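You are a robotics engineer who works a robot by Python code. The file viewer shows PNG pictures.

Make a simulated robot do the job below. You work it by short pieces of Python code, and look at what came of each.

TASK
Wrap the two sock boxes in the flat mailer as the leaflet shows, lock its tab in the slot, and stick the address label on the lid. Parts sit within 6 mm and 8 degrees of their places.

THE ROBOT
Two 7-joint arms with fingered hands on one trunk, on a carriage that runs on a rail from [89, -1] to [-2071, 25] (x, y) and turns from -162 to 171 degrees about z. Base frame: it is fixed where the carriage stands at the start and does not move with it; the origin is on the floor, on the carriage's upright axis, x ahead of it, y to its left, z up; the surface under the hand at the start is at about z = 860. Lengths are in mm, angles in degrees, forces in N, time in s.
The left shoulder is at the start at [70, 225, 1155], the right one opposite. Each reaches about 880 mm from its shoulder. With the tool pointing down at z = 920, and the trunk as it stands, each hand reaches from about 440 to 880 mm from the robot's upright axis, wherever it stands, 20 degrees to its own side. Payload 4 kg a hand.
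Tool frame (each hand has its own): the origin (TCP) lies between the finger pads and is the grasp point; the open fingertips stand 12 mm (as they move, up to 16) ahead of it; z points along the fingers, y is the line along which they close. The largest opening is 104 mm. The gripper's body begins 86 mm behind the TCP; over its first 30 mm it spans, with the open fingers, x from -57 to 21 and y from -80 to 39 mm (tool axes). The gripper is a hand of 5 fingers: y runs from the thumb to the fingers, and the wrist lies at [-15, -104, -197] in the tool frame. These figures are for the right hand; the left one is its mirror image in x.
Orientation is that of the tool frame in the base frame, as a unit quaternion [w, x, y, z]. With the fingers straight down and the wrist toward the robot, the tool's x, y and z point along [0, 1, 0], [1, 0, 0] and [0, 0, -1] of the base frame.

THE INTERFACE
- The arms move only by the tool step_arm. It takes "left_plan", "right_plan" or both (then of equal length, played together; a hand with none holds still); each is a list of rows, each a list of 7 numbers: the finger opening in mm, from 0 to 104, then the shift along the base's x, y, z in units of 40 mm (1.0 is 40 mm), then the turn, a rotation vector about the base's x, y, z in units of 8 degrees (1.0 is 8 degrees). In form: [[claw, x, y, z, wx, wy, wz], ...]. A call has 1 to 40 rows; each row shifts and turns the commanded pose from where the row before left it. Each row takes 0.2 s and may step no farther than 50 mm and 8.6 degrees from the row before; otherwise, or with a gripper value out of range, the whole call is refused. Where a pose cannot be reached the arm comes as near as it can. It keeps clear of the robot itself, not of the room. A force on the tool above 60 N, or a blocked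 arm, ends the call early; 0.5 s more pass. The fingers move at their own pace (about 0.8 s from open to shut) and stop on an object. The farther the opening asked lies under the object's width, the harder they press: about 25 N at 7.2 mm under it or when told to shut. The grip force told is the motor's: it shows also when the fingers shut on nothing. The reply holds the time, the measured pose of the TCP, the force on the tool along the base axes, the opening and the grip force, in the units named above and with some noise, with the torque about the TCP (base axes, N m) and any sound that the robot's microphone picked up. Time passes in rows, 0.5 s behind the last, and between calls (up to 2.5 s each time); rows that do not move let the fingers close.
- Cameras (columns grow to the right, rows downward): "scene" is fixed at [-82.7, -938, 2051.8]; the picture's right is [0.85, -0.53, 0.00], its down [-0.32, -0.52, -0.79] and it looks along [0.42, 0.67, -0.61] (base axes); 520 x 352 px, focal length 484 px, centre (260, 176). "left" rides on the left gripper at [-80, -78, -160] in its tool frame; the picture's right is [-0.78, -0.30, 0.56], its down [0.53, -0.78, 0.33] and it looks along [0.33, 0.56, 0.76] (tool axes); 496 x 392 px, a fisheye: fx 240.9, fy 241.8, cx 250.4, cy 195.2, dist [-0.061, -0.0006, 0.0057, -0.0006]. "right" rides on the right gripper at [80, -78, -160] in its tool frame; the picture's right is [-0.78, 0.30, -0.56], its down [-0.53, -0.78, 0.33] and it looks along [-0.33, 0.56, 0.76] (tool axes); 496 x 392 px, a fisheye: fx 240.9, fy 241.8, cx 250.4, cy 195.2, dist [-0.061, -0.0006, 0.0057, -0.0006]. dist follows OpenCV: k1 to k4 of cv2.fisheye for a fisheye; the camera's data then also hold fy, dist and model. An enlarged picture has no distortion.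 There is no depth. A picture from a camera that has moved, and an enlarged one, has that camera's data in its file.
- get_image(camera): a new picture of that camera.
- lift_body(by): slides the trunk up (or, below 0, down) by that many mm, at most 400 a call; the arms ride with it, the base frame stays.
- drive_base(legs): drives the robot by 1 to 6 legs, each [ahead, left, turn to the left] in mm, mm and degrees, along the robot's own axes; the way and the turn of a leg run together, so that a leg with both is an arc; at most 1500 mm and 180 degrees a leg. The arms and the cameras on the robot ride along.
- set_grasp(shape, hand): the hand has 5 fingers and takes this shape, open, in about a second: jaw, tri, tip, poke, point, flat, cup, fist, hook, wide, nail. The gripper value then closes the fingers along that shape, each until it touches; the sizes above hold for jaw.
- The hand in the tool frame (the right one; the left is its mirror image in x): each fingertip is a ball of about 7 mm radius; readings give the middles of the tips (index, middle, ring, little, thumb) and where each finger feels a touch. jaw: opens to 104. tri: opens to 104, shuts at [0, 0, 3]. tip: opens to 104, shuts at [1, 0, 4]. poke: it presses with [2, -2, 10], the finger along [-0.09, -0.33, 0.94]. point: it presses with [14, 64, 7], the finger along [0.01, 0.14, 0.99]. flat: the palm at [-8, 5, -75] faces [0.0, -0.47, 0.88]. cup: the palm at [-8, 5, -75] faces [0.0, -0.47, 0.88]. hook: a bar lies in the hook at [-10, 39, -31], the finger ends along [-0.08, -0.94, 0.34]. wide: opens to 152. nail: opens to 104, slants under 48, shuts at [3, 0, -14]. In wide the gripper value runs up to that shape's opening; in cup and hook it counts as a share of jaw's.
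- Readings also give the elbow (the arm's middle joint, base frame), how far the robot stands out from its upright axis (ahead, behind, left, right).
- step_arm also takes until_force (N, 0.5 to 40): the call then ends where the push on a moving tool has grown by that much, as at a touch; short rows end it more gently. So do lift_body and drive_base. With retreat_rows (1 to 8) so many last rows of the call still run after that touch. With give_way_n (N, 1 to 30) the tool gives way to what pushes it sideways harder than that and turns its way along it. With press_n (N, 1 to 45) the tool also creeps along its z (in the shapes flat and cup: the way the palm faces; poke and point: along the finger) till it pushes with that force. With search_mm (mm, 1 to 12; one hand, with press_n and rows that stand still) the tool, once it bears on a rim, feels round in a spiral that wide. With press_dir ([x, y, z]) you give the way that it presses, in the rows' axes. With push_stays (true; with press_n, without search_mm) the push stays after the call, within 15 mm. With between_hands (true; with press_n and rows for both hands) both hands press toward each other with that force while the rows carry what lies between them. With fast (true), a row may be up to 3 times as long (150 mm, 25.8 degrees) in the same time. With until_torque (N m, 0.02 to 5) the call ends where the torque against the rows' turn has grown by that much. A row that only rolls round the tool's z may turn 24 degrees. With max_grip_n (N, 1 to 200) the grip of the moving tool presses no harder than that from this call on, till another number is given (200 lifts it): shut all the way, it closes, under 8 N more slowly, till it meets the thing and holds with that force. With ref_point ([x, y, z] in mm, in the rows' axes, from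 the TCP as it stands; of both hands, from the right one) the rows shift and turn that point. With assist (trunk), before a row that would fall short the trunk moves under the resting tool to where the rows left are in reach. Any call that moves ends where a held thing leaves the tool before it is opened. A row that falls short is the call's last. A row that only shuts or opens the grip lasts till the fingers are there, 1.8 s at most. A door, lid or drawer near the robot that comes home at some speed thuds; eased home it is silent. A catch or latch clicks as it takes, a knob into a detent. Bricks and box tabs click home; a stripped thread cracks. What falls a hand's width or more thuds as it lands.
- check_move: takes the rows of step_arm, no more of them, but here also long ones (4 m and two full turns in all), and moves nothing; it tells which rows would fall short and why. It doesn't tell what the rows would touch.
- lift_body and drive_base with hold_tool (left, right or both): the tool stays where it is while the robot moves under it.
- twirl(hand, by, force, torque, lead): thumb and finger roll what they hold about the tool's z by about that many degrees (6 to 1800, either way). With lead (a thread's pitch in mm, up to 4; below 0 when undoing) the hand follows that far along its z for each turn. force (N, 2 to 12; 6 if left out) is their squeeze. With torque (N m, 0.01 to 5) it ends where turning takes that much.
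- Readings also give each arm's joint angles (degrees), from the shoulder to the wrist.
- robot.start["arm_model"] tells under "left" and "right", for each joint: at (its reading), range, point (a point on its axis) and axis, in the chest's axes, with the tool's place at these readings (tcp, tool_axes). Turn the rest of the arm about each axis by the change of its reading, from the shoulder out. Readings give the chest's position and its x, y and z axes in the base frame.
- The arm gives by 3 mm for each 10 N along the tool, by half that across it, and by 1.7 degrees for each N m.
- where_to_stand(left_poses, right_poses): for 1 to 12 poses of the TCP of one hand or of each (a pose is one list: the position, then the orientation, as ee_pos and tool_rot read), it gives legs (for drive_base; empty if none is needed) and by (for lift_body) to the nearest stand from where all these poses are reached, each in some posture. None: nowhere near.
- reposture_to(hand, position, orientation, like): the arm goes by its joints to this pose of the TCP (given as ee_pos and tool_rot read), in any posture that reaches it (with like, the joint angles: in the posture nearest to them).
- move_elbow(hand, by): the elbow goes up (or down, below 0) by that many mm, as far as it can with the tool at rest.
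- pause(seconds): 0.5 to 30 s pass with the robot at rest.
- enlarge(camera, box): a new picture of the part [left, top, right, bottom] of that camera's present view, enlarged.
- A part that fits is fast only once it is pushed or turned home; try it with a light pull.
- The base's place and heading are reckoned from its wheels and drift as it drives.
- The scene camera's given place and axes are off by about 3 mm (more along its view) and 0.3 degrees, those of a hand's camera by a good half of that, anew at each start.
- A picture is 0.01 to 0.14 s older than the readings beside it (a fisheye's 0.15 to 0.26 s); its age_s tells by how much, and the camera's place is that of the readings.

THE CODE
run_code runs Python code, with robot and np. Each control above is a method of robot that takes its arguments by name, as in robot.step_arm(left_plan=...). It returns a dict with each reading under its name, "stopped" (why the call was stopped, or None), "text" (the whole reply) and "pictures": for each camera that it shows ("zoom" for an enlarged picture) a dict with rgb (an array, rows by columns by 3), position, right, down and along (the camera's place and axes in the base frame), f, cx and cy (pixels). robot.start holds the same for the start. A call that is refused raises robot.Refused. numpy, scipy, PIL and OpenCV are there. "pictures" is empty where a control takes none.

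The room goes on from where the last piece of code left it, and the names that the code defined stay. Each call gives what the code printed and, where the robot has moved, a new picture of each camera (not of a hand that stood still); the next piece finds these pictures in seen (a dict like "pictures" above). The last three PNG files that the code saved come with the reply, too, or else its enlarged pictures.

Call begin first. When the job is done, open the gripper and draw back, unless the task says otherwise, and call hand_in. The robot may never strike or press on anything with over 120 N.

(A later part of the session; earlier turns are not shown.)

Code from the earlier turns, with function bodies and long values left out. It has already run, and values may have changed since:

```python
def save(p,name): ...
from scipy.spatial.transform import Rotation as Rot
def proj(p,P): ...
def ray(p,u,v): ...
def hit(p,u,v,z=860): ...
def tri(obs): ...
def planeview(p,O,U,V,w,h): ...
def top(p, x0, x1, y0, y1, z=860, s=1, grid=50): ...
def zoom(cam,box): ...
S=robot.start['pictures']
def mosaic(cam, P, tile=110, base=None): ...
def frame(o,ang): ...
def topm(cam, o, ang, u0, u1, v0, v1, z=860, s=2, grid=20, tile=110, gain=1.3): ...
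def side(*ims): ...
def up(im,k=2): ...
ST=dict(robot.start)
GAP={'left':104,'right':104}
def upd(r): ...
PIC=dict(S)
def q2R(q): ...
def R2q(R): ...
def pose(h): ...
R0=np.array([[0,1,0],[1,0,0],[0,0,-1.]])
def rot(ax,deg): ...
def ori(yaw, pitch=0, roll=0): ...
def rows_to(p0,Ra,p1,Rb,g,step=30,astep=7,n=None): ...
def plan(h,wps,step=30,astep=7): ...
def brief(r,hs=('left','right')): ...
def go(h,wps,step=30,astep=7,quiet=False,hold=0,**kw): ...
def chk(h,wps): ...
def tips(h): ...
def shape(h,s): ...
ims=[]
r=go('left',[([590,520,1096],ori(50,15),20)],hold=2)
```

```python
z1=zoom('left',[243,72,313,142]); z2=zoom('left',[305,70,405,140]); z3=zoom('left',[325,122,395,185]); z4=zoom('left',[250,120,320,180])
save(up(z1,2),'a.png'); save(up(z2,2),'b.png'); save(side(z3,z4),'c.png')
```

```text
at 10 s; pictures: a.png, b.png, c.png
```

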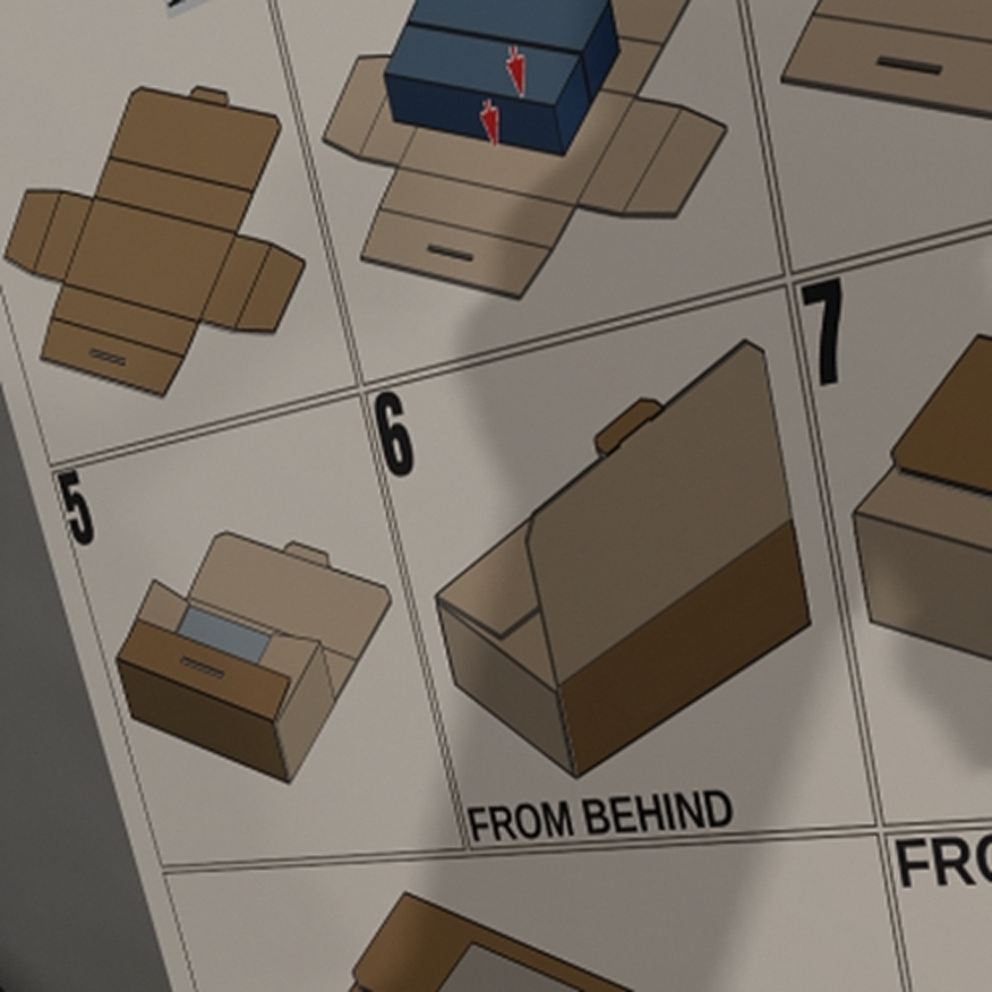

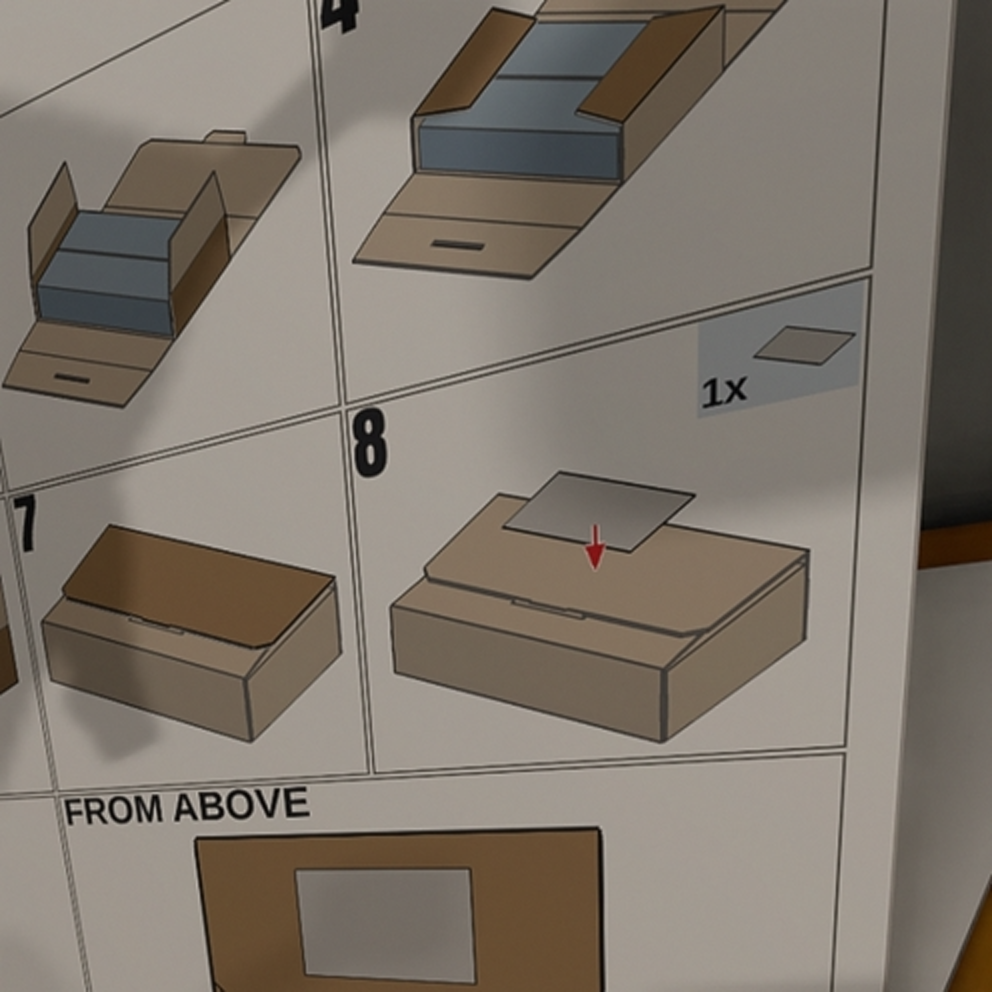

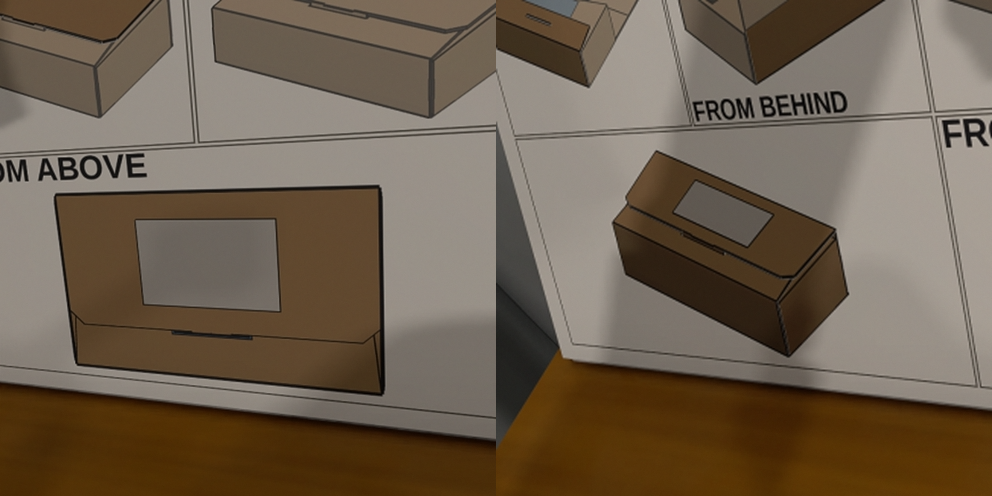

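```python
save(topm('left',(600,350),-35,-200,130,-120,220,z=860,s=2.5),'a.png')
shape('left','jaw')
chk('right',[([480,-400,1100],ori(10,10))])
r=go('right',[([480,-400,1100],ori(10,10))])
chk('left',[([600,300,1060],ori(0)),([703,66,1010],ori(-45.6))])
r=go('left',[([600,300,1060],ori(0),104),([703,66,1010],ori(-45.6))],hold=2)
```

```text
every row is in reach
right fingertips at the last pose, as now bent (base frame): [[536.0, -384.0, 1108.0], [540.0, -400.0, 1107.0], [542.0, -417.0, 1111.0], [540.0, -433.0, 1129.0], [423.0, -410.0, 1089.0]]
t 14.6 stopped: None
  right [ 482.6 -400.8 1102.1] F [0.  0.  0.8] gap 103.7 gf 0.0 q [ 33.  98. -14. 118.  91. -59.  19.]
  | right joints allow a turn about the tool's z of: [60.0, -180.0]
every row is in reach
left fingertips at the last pose, as now bent (base frame): [[740.0, 17.0, 1009.0], [752.0, 29.0, 1008.0], [764.0, 41.0, 1012.0], [773.0, 53.0, 1031.0], [661.0, 106.0, 1010.0]]
t 19.2 stopped: None
  left [ 702.1   64.1 1013.2] F [0.1 0.5 0. ] gap 95.6 gf 0.1 q [ 73.  15. -44.  65.  61. -81. -10.]
  | left_mean force: [0.48, -0.32, -0.22]
  | right_mean force: [0.8, -0.08, 0.04]
  | left joints allow a turn about the tool's z of: [50.0, -120.0]
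at 19 s; pictures: scene, right, left, a.png
```

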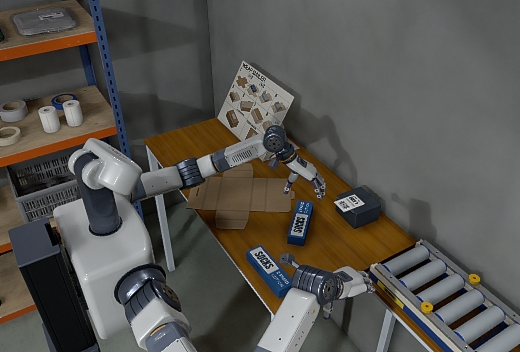

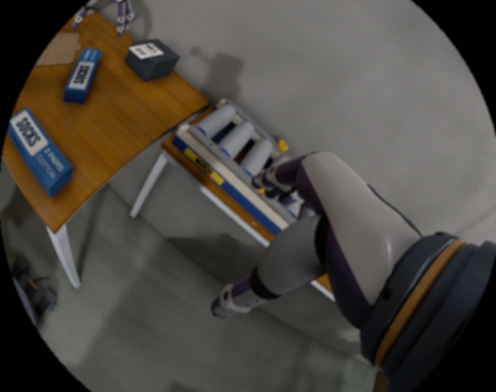

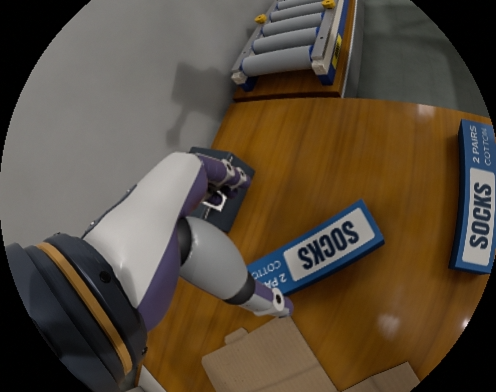

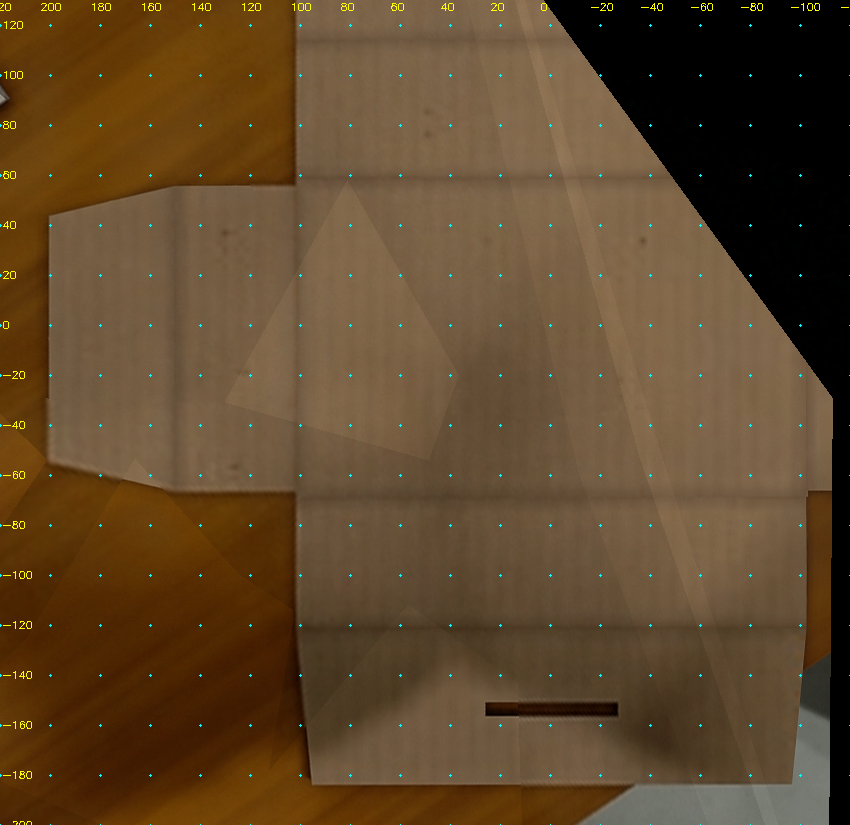

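```python
r=go('left',[([703,66,1010],ori(-45.6),104)],hold=3)
save(topm('left',(703,66),-45.6,-80,80,-120,120,z=897,s=4,grid=10),'a.png')
zA=zoom('left',[300,185,400,285]); save(up(zA,2),'b.png')
```

```text
t 22.3 stopped: None
  left [ 702.8   64.2 1010.8] F [ 0.   0.2 -0.4] gap 95.6 gf 0.0 q [ 73.  15. -44.  65.  61. -81. -10.]
  | left_mean force: [-0.28, 0.44, 0.21]
  | right_mean force: [-0.04, 0.05, -0.18]
  | left joints allow a turn about the tool's z of: [40.0, -120.0]
at 28 s; pictures: scene, left, a.png, b.png
```

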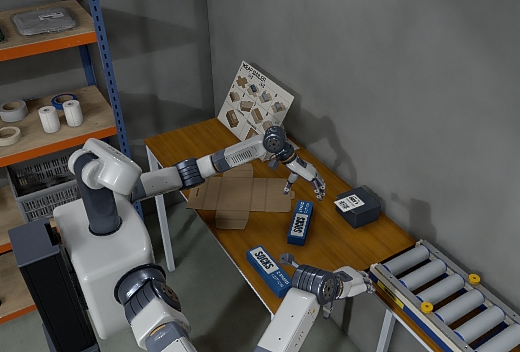

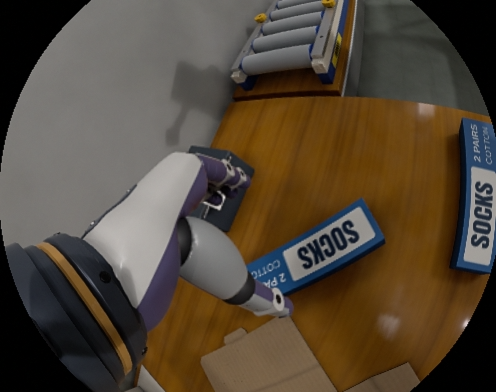

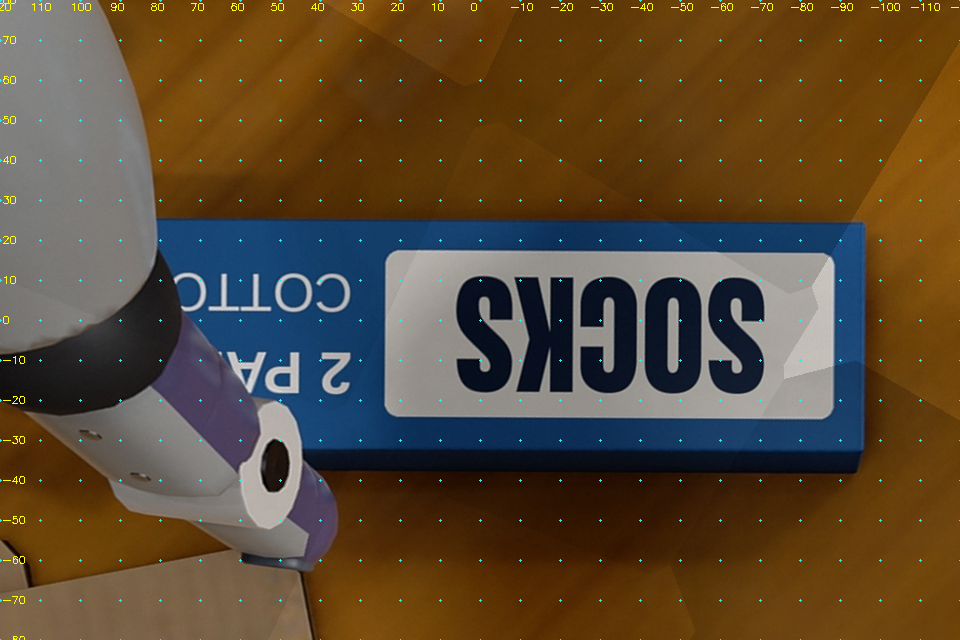

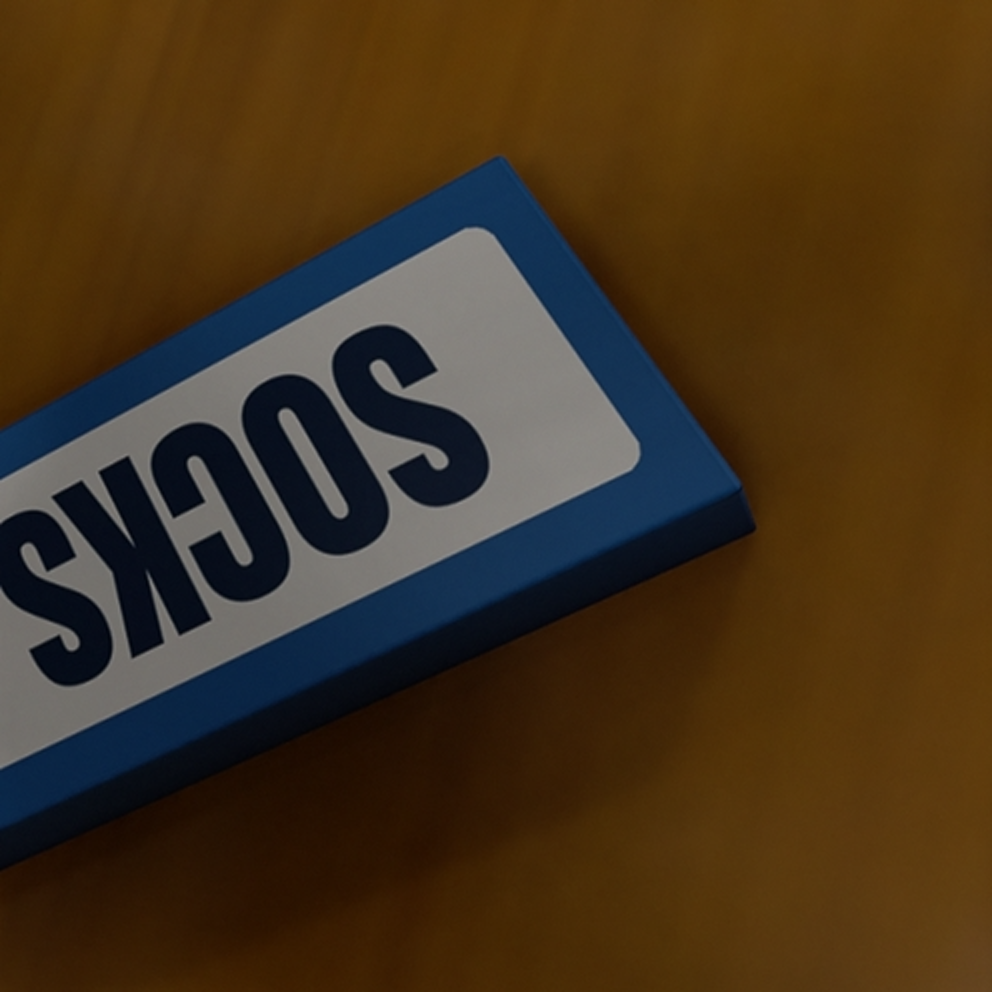

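```python
print(ST['left_fingertips'])
r=go('left',[([700.8,69,925],ori(-45.8),95)],hold=2)
r=go('left',[([700.8,69,882],ori(-45.8),95)],until_force=4,step=10)
print(ST['left_fingertips'])
r=go('left',[(None,None,40)],hold=3,max_grip_n=10)
print(r['text'])
```

```text
[[-5.7, 59.3, 2.1], [11.2, 59.4, 4.2], [28.5, 59.4, -0.2], [43.1, 57.2, -19.2], [-0.5, -59.3, 1.7]]
t 30.9 stopped: None
  left [699.3  70.  922.9] F [-0.4 -0.3  0.8] gap 95.6 gf 0.0 q [ 64.  17. -45.  67.  58. -74. -12.]
  | left_mean force: [0.06, 0.16, 0.12]
  | right_mean force: [-0.13, -0.11, -0.07]
  | left joints allow a turn about the tool's z of: [50.0, -130.0]
t 33.1 stopped: None
  left [701.2  68.3 880.8] F [0.3 0.5 0.6] gap 95.7 gf 0.0 q [ 61.  16. -46.  65.  58. -69. -14.]
  | left_touch: [-, -, -, -, [-2.1, -41.0, -17.4]]
  | left joints allow a turn about the tool's z of: [40.0, -120.0]
[[-6.5, 55.2, 3.9], [11.1, 54.4, 3.8], [26.9, 54.9, 0.1], [42.8, 53.8, -17.7], [-0.4, -55.4, 2.2]]
t 35.3 stopped: None
  left [701.2  68.2 880.9] F [ 0.1 -0.5  0.2] gap 62.0 gf 9.7 q [ 61.  16. -46.  65.  58. -69. -14.]
  | left_mean force: [-0.24, -0.1, -0.09]
  | left_touch: [[-6.8, 17.5, 4.7], [11.4, 18.9, 3.0], [27.1, 19.8, 0.3], [43.0, 20.2, -11.6], [-1.2, -39.3, -17.5]]
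  | right_mean force: [0.16, 0.23, 0.04]
  | left joints allow a turn about the tool's z of: [40.0, -120.0]
time_s: 35.3
left_ee_pos: [701.2, 68.2, 880.9]
left_tool_rot: [0.003, 0.926, 0.378, 0.002]
left_wrist_force: [0.1, -0.5, 0.2]
left_mean force: [-0.24, -0.1, -0.09]
left_wrist_torque: [-0.04, -0.04, 0.0]
left_finger_gap: 62.0
left_finger_force: 9.7
left_shape: jaw
left_fingertips: [[-5.5, 23.5, 3.6], [11.1, 24.7, 3.5], [27.7, 25.4, -0.3], [43.3, 26.7, -11.5], [-1.7, -44.9, 3.8]]
left_touch: [[-6.8, 17.5, 4.7], [11.4, 18.9, 3.0], [27.1, 19.8, 0.3], [43.0, 20.2, -11.6], [-1.2, -39.3, -17.5]]
left_joint angles: [61.0, 16.5, -46.4, 65.3, 57.7, -68.8, -14.0]
left_elbow: [363.2, 309.8, 1008.4]
right_ee_pos: [481.2, -401.0, 1102.3]
right_tool_rot: [0.056, 0.639, 0.764, 0.066]
right_wrist_force: [0.1, -0.2, -0.5]
right_mean force: [0.16, 0.23, 0.04]
right_wrist_torque: [0.01, 0.02, 0.01]
right_finger_gap: 103.7
right_finger_force: 0.1
right_shape: jaw
right_fingertips: [[6.1, 57.5, 3.0], [-11.1, 58.6, 4.3], [-27.9, 59.0, 0.6], [-42.4, 57.2, -18.3], [0.3, -58.8, 1.8]]
right_joint angles: [34.8, 97.4, -15.9, 118.4, 90.3, -58.8, 19.3]
right_elbow: [64.3, -562.1, 1195.9]
left joints allow a turn about the tool's z of: [40.0, -120.0]
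trunk travel left (down, up): [-650.0, 290.0]
robot x, y, heading: [3.2, 3.3, -0.1]
stands out: [770.0, 2292.0, 388.0, 632.0]
chest position: [0.6, 0.2, 1156.5]
chest axes: [[1.0, 0.0, 0.0], [0.0, 1.0, 0.0], [0.0, 0.0, 1.0]]
at 35 s; pictures: scene, left
```

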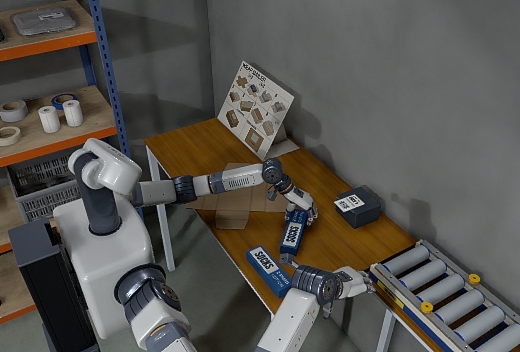

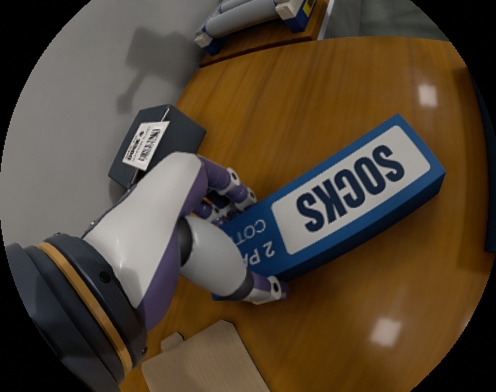

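```python
p,R=pose('left'); print(p,R, np.degrees(np.arctan2(R[1,1],R[0,1])))
save(topm('left',(703,66),-45.6,-80,80,-120,120,z=898,s=4,grid=10),'a.png')
save(topm('scene',(703,66),-45.6,-80,80,-120,120,z=898,s=4,grid=10,tile=86),'b.png')
```

```text
[701.2  68.2 880.9] [[ 0.7  0.7  0. ]
 [ 0.7 -0.7 -0. ]
 [ 0.   0.  -1. ]] -45.589003894768666
at 35 s; pictures: a.png, b.png
```

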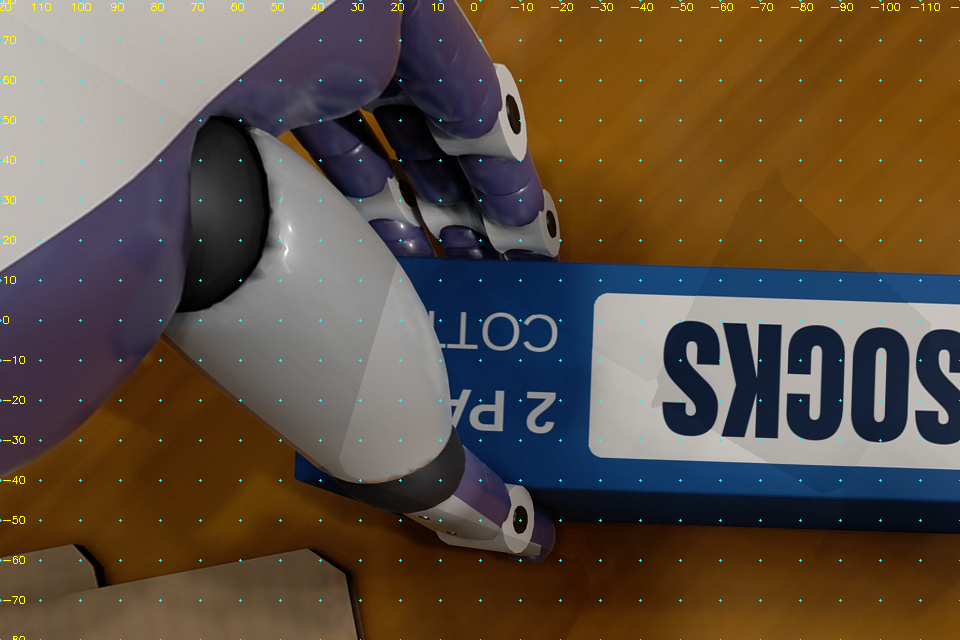

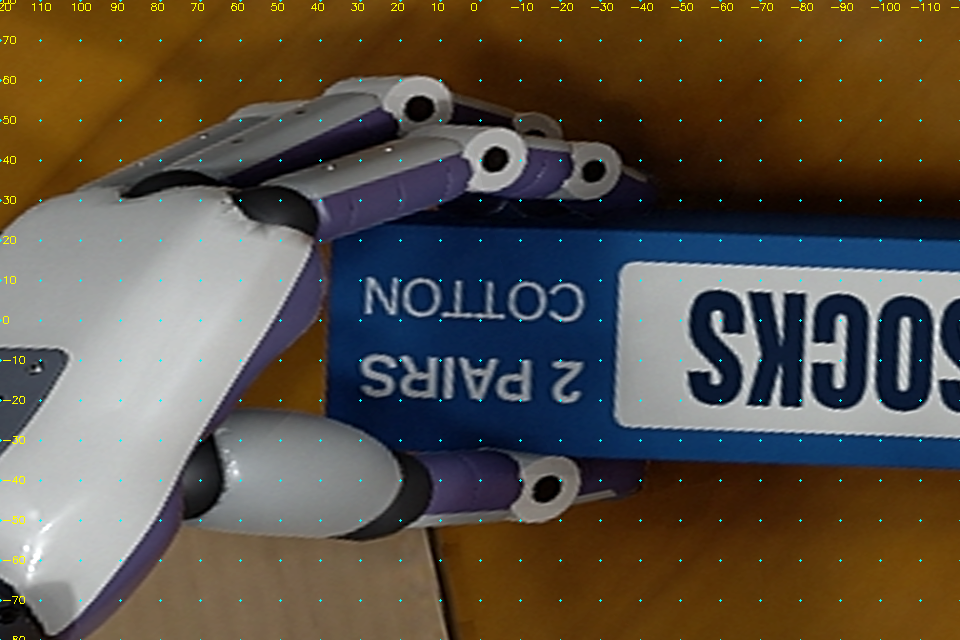

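```python
r=go('left',[(None,None,100)],hold=3)
p,R=pose('left')
O,U,V=frame((703,66),-45.6)
r=go('left',[(p-U*6,None,100),(p-U*6+[0,0,70],None,100),(O-13*U-52*V+[0,0,960],ori(-47.5),100)],step=15,hold=2)
c=O-14*U-52*V
save(topm('left',c[:2],-47.5,-80,80,-120,120,z=898,s=4,grid=10),'a.png')
```

```text
t 41.1 stopped: None
  left [701.1  68.4 880.8] F [ 0.7 -0.2 -0.3] gap 95.2 gf 0.0 q [ 61.  16. -46.  65.  58. -69. -14.]
  | left_mean force: [0.06, 0.0, 0.11]
  | right_mean force: [0.02, 0.05, 0.07]
  | left joints allow a turn about the tool's z of: [40.0, -120.0]
t 43.7 stopped: None
  left [658.4  40.5 960.4] F [ 0.1 -0.9 -0.5] gap 95.2 gf 0.0 q [ 65.  17. -46.  78.  58. -80.  -5.]
  | left_mean force: [-0.02, -0.18, -0.07]
  | right_mean force: [0.05, -0.12, 0.31]
  | left joints allow a turn about the tool's z of: [70.0, -140.0]
at 44 s; pictures: scene, left, a.png
```

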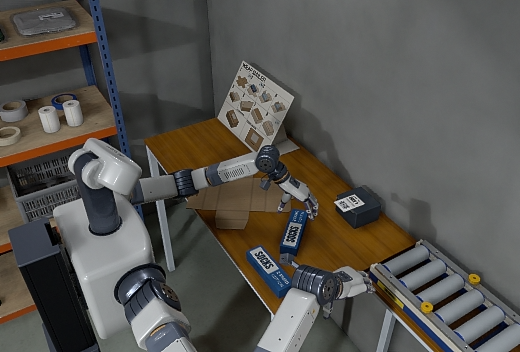

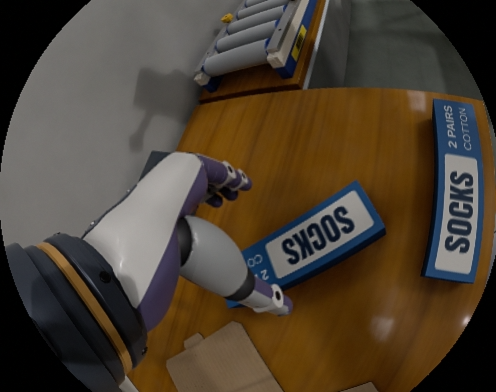

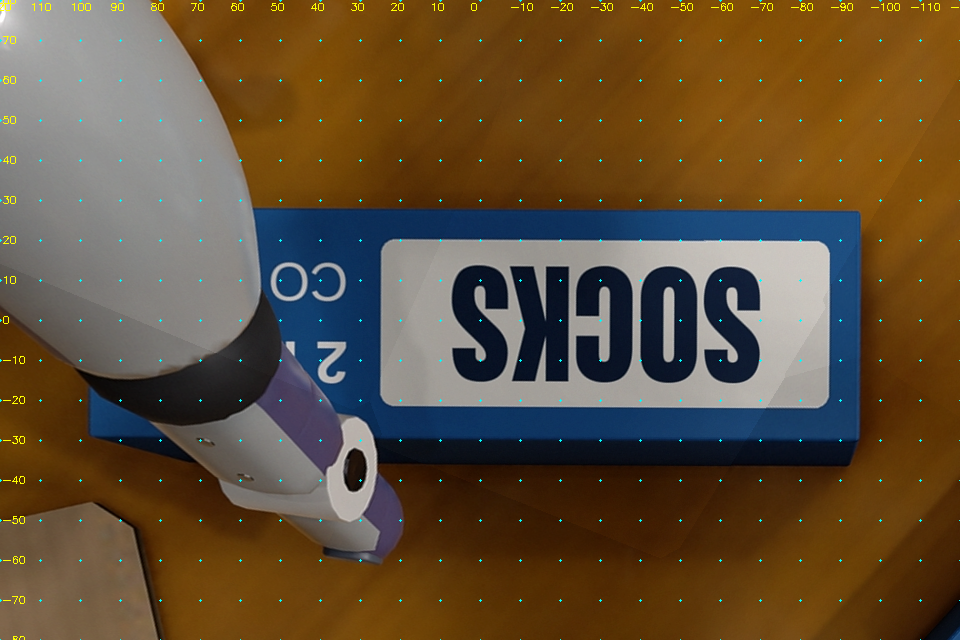

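```python
O2,U2,V2=frame(c[:2],-47.5); cA=O2-1.2*U2+1.5*V2
r=go('left',[(cA+[0,0,915],ori(-47.6),100)],hold=2)
r=go('left',[(cA+[0,0,881],ori(-47.6),100)],until_force=4,step=10)
r=go('left',[(None,None,40)],hold=3,max_grip_n=10)
print(ST['left_fingertips'])
p,R=pose('left')
r=go('left',[(p+[0,0,50],None)],step=12,hold=3)
p,R=pose('left'); yaw=np.degrees(np.arctan2(R[1,1],R[0,1]))
save(topm('left',p[:2],yaw,-50,50,-120,120,z=p[2]+17,s=4,grid=10),'a.png')
```

```text
t 44.7 stopped: None
  left [654.6  39.4 916.1] F [-0.6 -0.4 -0.3] gap 95.2 gf 0.0 q [ 60.  18. -47.  78.  56. -76.  -6.]
  | left_mean force: [0.43, -0.16, -0.41]
  | right_mean force: [-0.42, -0.17, 0.28]
  | left joints allow a turn about the tool's z of: [70.0, -100.0]
t 46.5 stopped: None
  left [658.   42.3 879.5] F [0.1 0.3 0.1] gap 95.2 gf 0.1 q [ 57.  18. -47.  77.  55. -72.  -7.]
  | left joints allow a turn about the tool's z of: [70.0, -120.0]
t 48.2 stopped: None
  left [658.2  42.2 879.6] F [ 0.  -0.5  0.3] gap 52.0 gf 10.2 q [ 57.  18. -47.  77.  55. -72.  -7.]
  | left_mean force: [0.12, 0.04, 0.07]
  | left_touch: [[-5.7, 28.2, 3.3], [10.7, 26.9, 4.4], [26.7, 27.4, 0.5], [41.7, 27.2, -12.8], [-1.2, -29.4, 2.7]]
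  | right_mean force: [0.16, 0.01, 0.06]
  | left joints allow a turn about the tool's z of: [70.0, -120.0]
[[-6.0, 33.2, 3.6], [10.6, 33.3, 3.9], [26.9, 33.6, 0.1], [42.3, 32.2, -11.5], [-0.7, -34.9, 3.2]]
t 50.0 stopped: None
  left [658.4  42.2 929. ] F [ 0.1 -0.3 -1.5] gap 51.9 gf 10.0 q [ 62.  18. -47.  78.  57. -76.  -5.]
  | left_mean force: [-0.23, 0.5, -0.6]
  | left_touch: [[-6.3, 27.8, 4.6], [11.0, 27.3, 4.5], [27.3, 27.7, -0.1], [42.2, 26.8, -11.9], [0.8, -28.7, 2.3]]
  | right_mean force: [-0.23, -0.11, -0.02]
  | left joints allow a turn about the tool's z of: [70.0, -100.0]
at 50 s; pictures: scene, left, a.png
```

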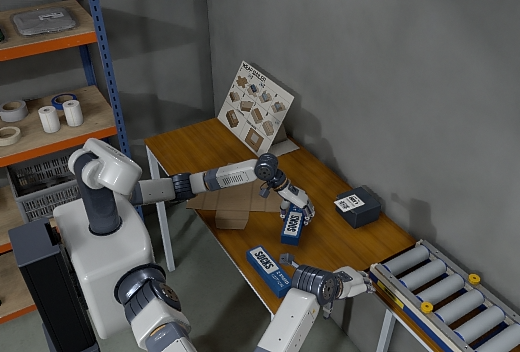

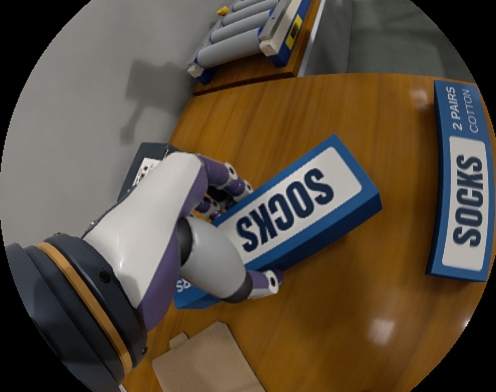

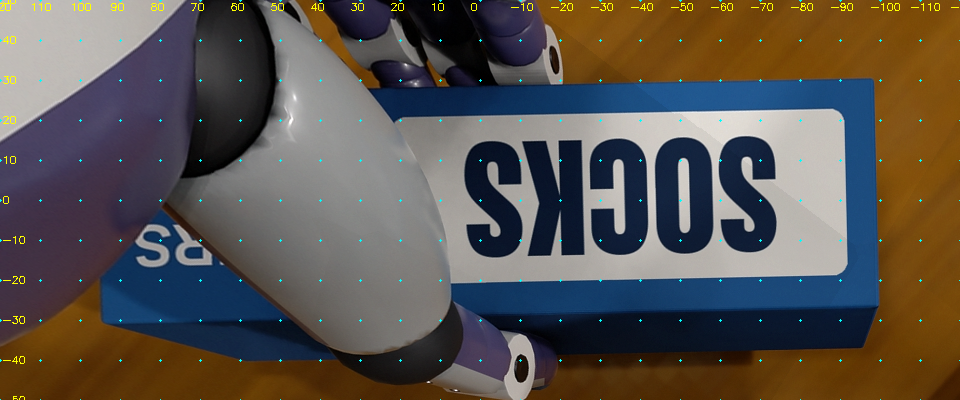

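```python
CMD={}
def cpose(h):
    p,R=pose(h)
    if h in CMD and np.linalg.norm(CMD[h][0]-p)<8 and np.degrees(Rot.from_matrix(CMD[h][1]@R.T).magnitude())<4: return CMD[h]
    return p,R
def plan(h,wps,step=30,astep=7):
    p,R=cpose(h); rows=[]; g=GAP[h]
    for w in wps:
        p1=p if w[0] is None else np.array(w[0],float); R1=R if len(w)<2 or w[1] is None else w[1]
        if len(w)>2 and w[2] is not None: g=w[2]
        rows+=rows_to(p,R,p1,R1,g,step,astep); p,R=p1,R1
    plan.end=(p,R)
    return [[float(a) for a in r] for r in rows],g
def go(h,wps,step=30,astep=7,quiet=False,hold=0,**kw):
    rows,g=plan(h,wps,step,astep); end=plan.end; rows+=[[float(g),0,0,0,0,0,0]]*hold
    for i in range(0,len(rows),40):
        r=upd(robot.step_arm(**{h+'_plan':rows[i:i+40]},**kw))
        if r['stopped']: break
    GAP[h]=g
    if r['stopped'] or 'press_n' in kw or 'give_way_n' in kw: CMD.pop(h,None)
    else: CMD[h]=end
    if not quiet: brief(r,(h,))
    return r
def nudge(h,d,**kw):
    p,R=cpose(h); return go(h,[(p+np.array(d,float),R)],**kw)
def brief(r,hs=('left','right')):
    print('t',r['time_s'],'stopped:',r['stopped'])
    for h in hs:
        print(' ',h,np.array(r[h+'_ee_pos']),'F',np.array(r.get(h+'_mean force',r[h+'_wrist_force'])),'gap',r[h+'_finger_gap'],'gf',r[h+'_finger_force'],'q',np.array(r[h+'_joint angles']).round())
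    for l in r['text'].split('\n'):
        k=l.split(':')[0]
        if k not in robot.start and not l.startswith('at ') and 'mean force' not in l and 'joints allow' not in l: print('  |',l)
MO,MU,MV=frame((600,350),-35); MO=MO-5.2*MU-0.7*MV; MA=-35
def M(u,v,z): return MO+u*MU+v*MV+np.array([0,0,z])
r=go('left',[([650,150,945],ori(-42)),(M(30,2,915),ori(-36.2))],hold=3)
save(topm('left',MO[:2],MA,-130,130,-210,110,z=860,s=3,grid=10),'a.png')
```

```text
t 53.1 stopped: None
  left [618.6 337.6 917.2] F [-0.4 -0.1 -1.1] gap 51.9 gf 9.6 q [ 47.  50. -30.  85.  73. -75. -20.]
  | left_touch: [[-5.7, 28.3, 4.3], [11.0, 28.2, 3.5], [26.7, 27.9, -0.1], [43.6, 27.1, -12.7], [0.0, -29.1, 2.7]]
at 53 s; pictures: scene, left, a.png
```

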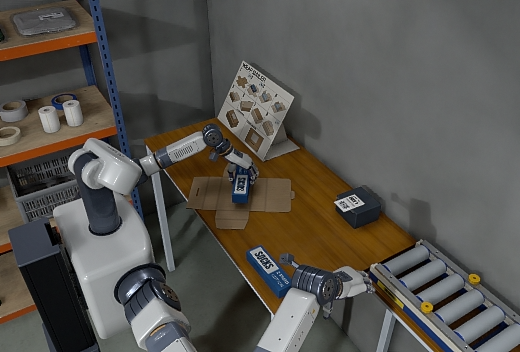

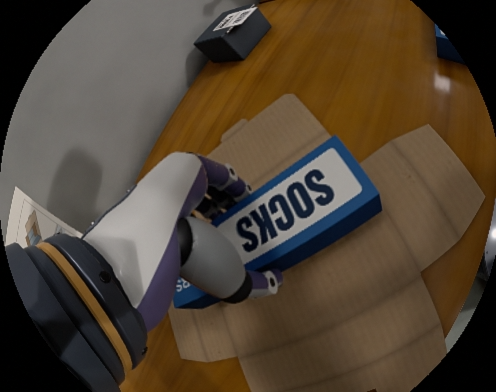

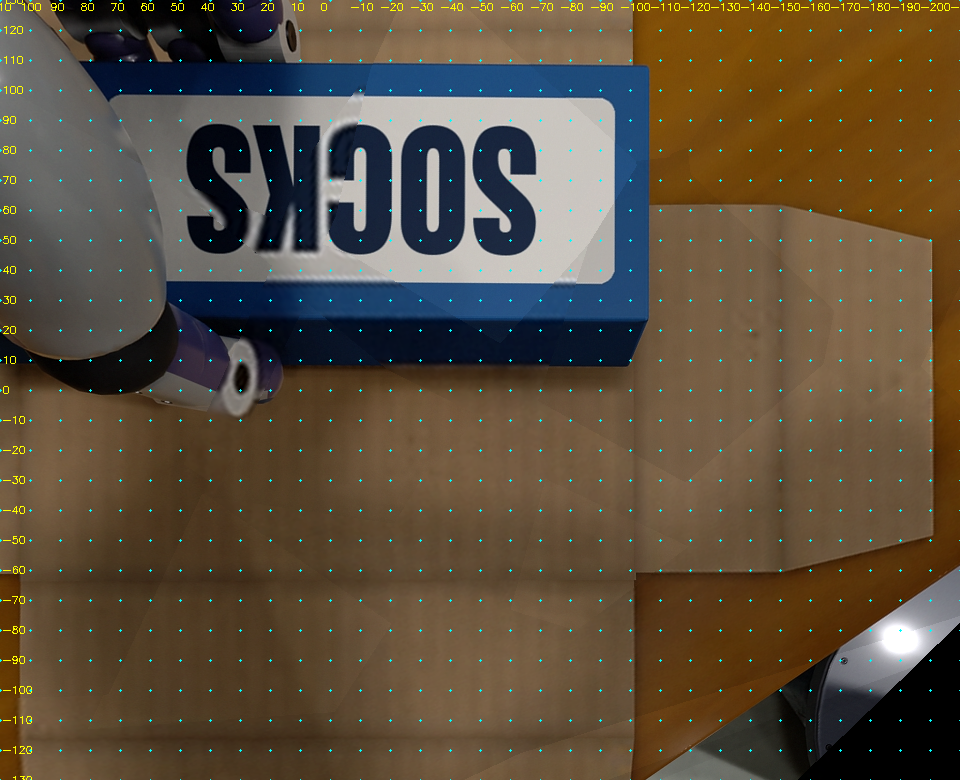

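```python
def toM(p):
    d=np.asarray(p)-MO; return np.stack([d@MU,d@MV,d[...,2]],-1)
def fix(h,target,R=None,n=2,tol=0.7,hold=2,**kw):
    # correct the commanded pose by the measured error
    for i in range(n):
        p,Rm=pose(h); e=np.array(target,float)-p
        if np.linalg.norm(e)<tol: break
        cp,cR=cpose(h)
        go(h,[(cp+e,cR if R is None else R@Rm.T@cR)],hold=hold,quiet=True,**kw)
    return pose(h)[0]
r=go('left',[(M(30,2,892),ori(-36.1))],step=12,hold=2)
print(toM(fix('left',M(30,2.3,890))))
r=nudge('left',[0,0,-12],step=2,until_force=2.5)
print(toM(pose('left')[0]))
r=go('left',[(None,None,85)],hold=3)
r=nudge('left',[0,0,70],step=18,hold=2)
save(topm('left',MO[:2],MA,-70,90,-130,110,z=901.5,s=4,grid=10),'a.png')
```

```text
t 54.0 stopped: None
  left [620.  336.  891.6] F [-0.3  0.1 -1.2] gap 51.1 gf 10.3 q [ 45.  50. -30.  85.  72. -73. -21.]
  | left_touch: [[-6.5, 28.5, 4.0], [10.7, 28.1, 4.1], [26.8, 27.7, -0.2], [43.0, 26.3, -13.0], [-0.5, -28.8, 3.1]]
[ 29.6   1.8 891.3]
t 57.3 stopped: stopped in row 6 (left hand): the force on the tool changed by as much as was asked; the commanded pose now lies on the row's line, as far along as the tool got
  left [619.9 336.4 882.1] F [-0.3  0.6  1.5] gap 51.1 gf 9.4 q [ 44.  50. -31.  84.  73. -71. -21.]
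  | left_touch: [[-5.7, 27.4, 4.0], [10.3, 28.7, 3.9], [26.7, 25.9, 0.2], [42.9, 26.4, -12.8], [-0.4, -28.6, 3.1]]
  | stopped in row 6 (left hand): the force on the tool changed by as much as was asked; the commanded pose now lies on the row's line, as far along as the tool got
[ 29.3   1.  882.1]
t 59.1 stopped: None
  left [620.  336.5 881.9] F [0.2 0.1 0.1] gap 85.1 gf 0.0 q [ 44.  50. -31.  84.  73. -71. -21.]
t 60.4 stopped: None
  left [620.2 337.4 953.9] F [-0.3  0.1  0. ] gap 85.1 gf 0.2 q [ 52.  50. -30.  86.  74. -79. -18.]
at 60 s; pictures: scene, left, a.png
```

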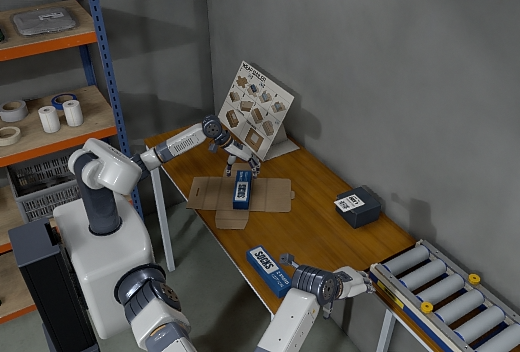

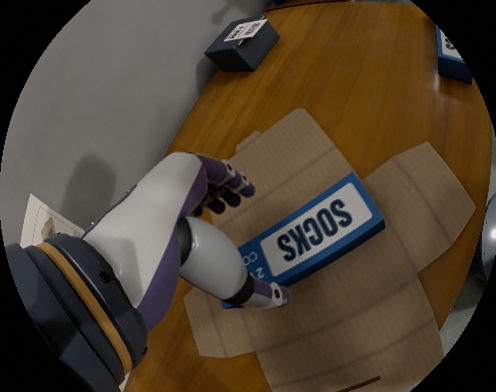

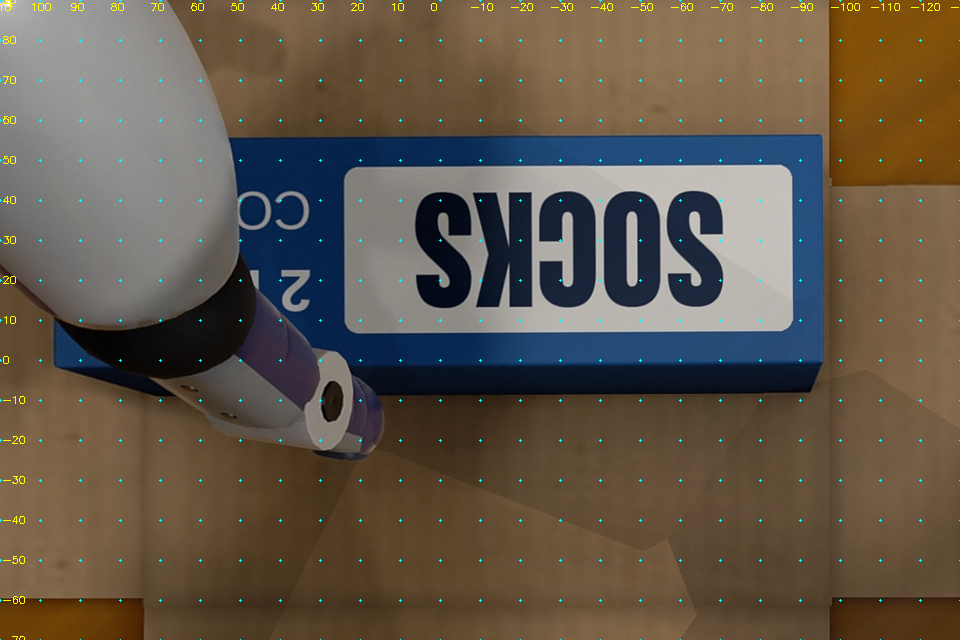

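```python
chk('left',[([560,150,980],ori(-20)),([487,-67,965],ori(-0.6)),([487,-67,881],ori(-0.6))])
```

```text
every row is in reach
left fingertips at the last pose, as now bent (base frame): [[537.0, -72.0, 878.0], [537.0, -55.0, 878.0], [538.0, -39.0, 882.0], [538.0, -23.0, 897.0], [438.0, -66.0, 878.0]]
at 60 s; pictures: scene
```

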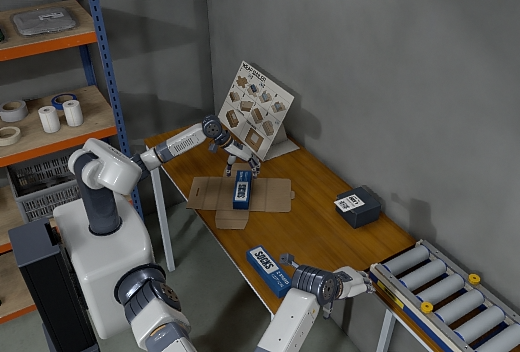

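```python
r=go('left',[([560,150,980],ori(-20),100),([487,-67,960],ori(-0.6)),([487,-67,925],ori(-0.6))],hold=3)
save(topm('left',(487,-67),-0.6,-60,60,-120,120,z=898.5,s=4,grid=10),'a.png')
```

```text
t 64.5 stopped: None
  left [489.3 -64.5 926.2] F [ 0.2 -0.1 -0.2] gap 95.5 gf 0.1 q [  73.   10.  -79.  108.   38. -103.   86.]
at 65 s; pictures: scene, left, a.png
```

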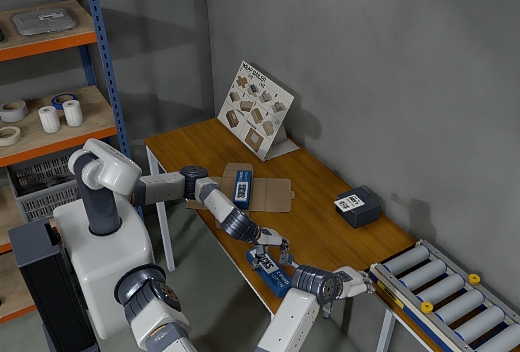

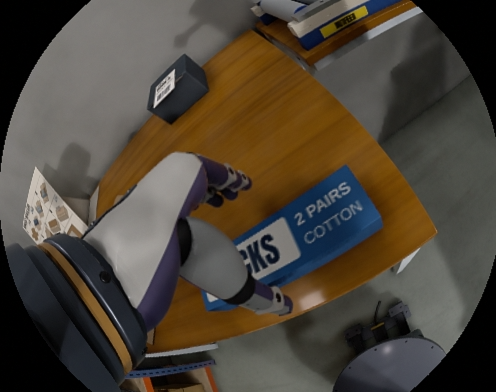

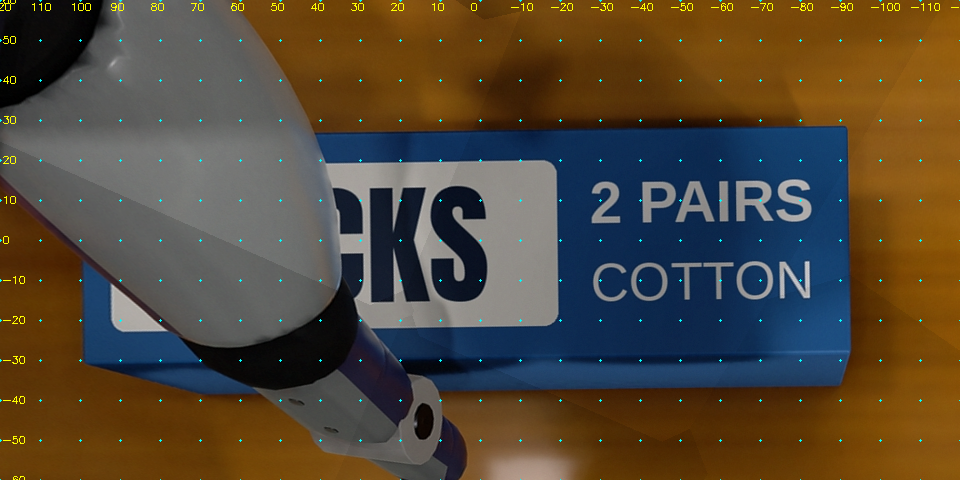

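```python
r=go('left',[([484.5,-65,912],ori(0.0),95)],hold=2)
r=go('left',[([484.5,-65,886],ori(0.0),95)],until_force=4,step=10)
r=go('left',[(None,None,40)],hold=3,max_grip_n=10)
r=nudge('left',[0,0,65],step=14,hold=3)
p,R=pose('left'); yaw=np.degrees(np.arctan2(R[1,1],R[0,1]))
save(topm('left',p[:2],yaw,-50,50,-120,120,z=p[2]+12,s=4,grid=10),'a.png')
```

```text
t 65.2 stopped: None
  left [485.5 -63.9 910.5] F [-0.2  0.1  0.1] gap 97.0 gf 0.0 q [  71.   10.  -80.  109.   36. -102.   87.]
t 66.6 stopped: None
  left [484.4 -63.5 887.4] F [-0.9 -0.2 -0.6] gap 96.9 gf 0.1 q [  69.   11.  -83.  108.   34. -100.   88.]
t 68.4 stopped: None
  left [484.7 -63.6 887.2] F [-0.   0.3  0.1] gap 52.0 gf 9.8 q [  69.   11.  -83.  108.   34. -100.   88.]
  | left_touch: [[-5.5, 28.5, 4.1], [11.1, 28.3, 4.2], [27.1, 26.1, 0.6], -, [0.4, -28.4, 3.0]]
t 70.1 stopped: None
  left [485.4 -62.7 951.1] F [ 0.1  0.1 -0.8] gap 52.3 gf 10.0 q [  81.   11.  -82.  110.   46. -101.   91.]
  | left_touch: [[-6.3, 28.5, 3.3], [11.3, 28.4, 4.3], [27.3, 27.1, 0.1], [42.5, 26.6, -10.7], [0.0, -28.3, 3.3]]
at 70 s; pictures: scene, left, a.png
```

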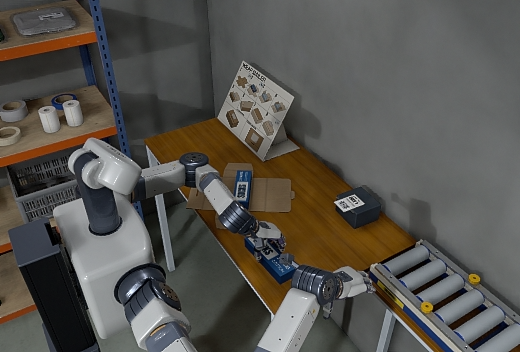

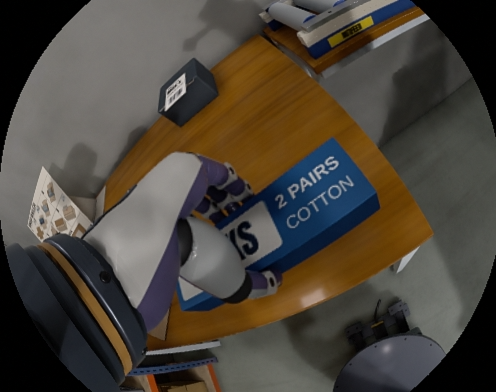

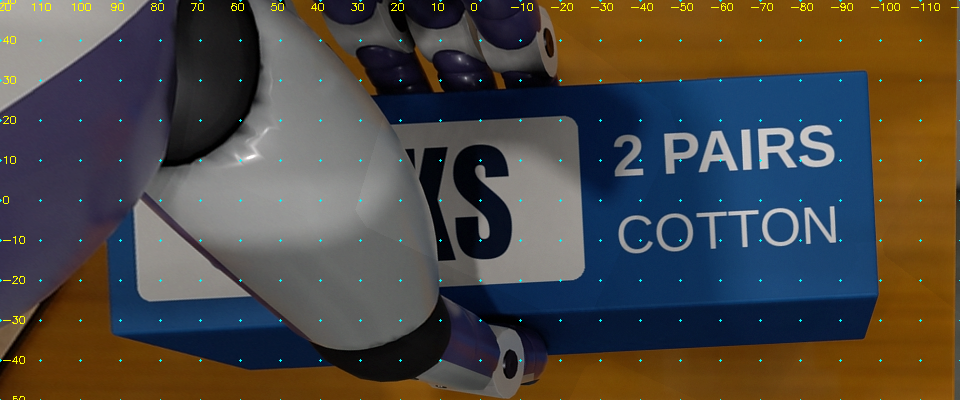

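```python
r=go('left',[([520,150,965],ori(-22)),(M(-56,2.5,950),ori(-37.9)),(M(-56,2.5,925),ori(-37.9))],hold=3)
print(toM(fix('left',M(-56,2.5,925),ori(-37.9))))
save(topm('left',MO[:2],MA,-120,90,-130,110,z=901.5,s=3,grid=10),'a.png')
```

```text
t 74.4 stopped: None
  left [552.8 388.3 926.7] F [ 0.4 -0.  -1.4] gap 51.9 gf 9.0 q [ 69.  75. -70.  95.  98. -55. -23.]
  | left_touch: [[-6.0, 29.4, 3.7], [10.2, 28.1, 4.2], [26.3, 26.7, 0.3], [42.7, 27.3, -11.5], [-0.1, -30.0, 2.2]]
[-55.4   2.7 924.3]
at 76 s; pictures: scene, left, a.png
```

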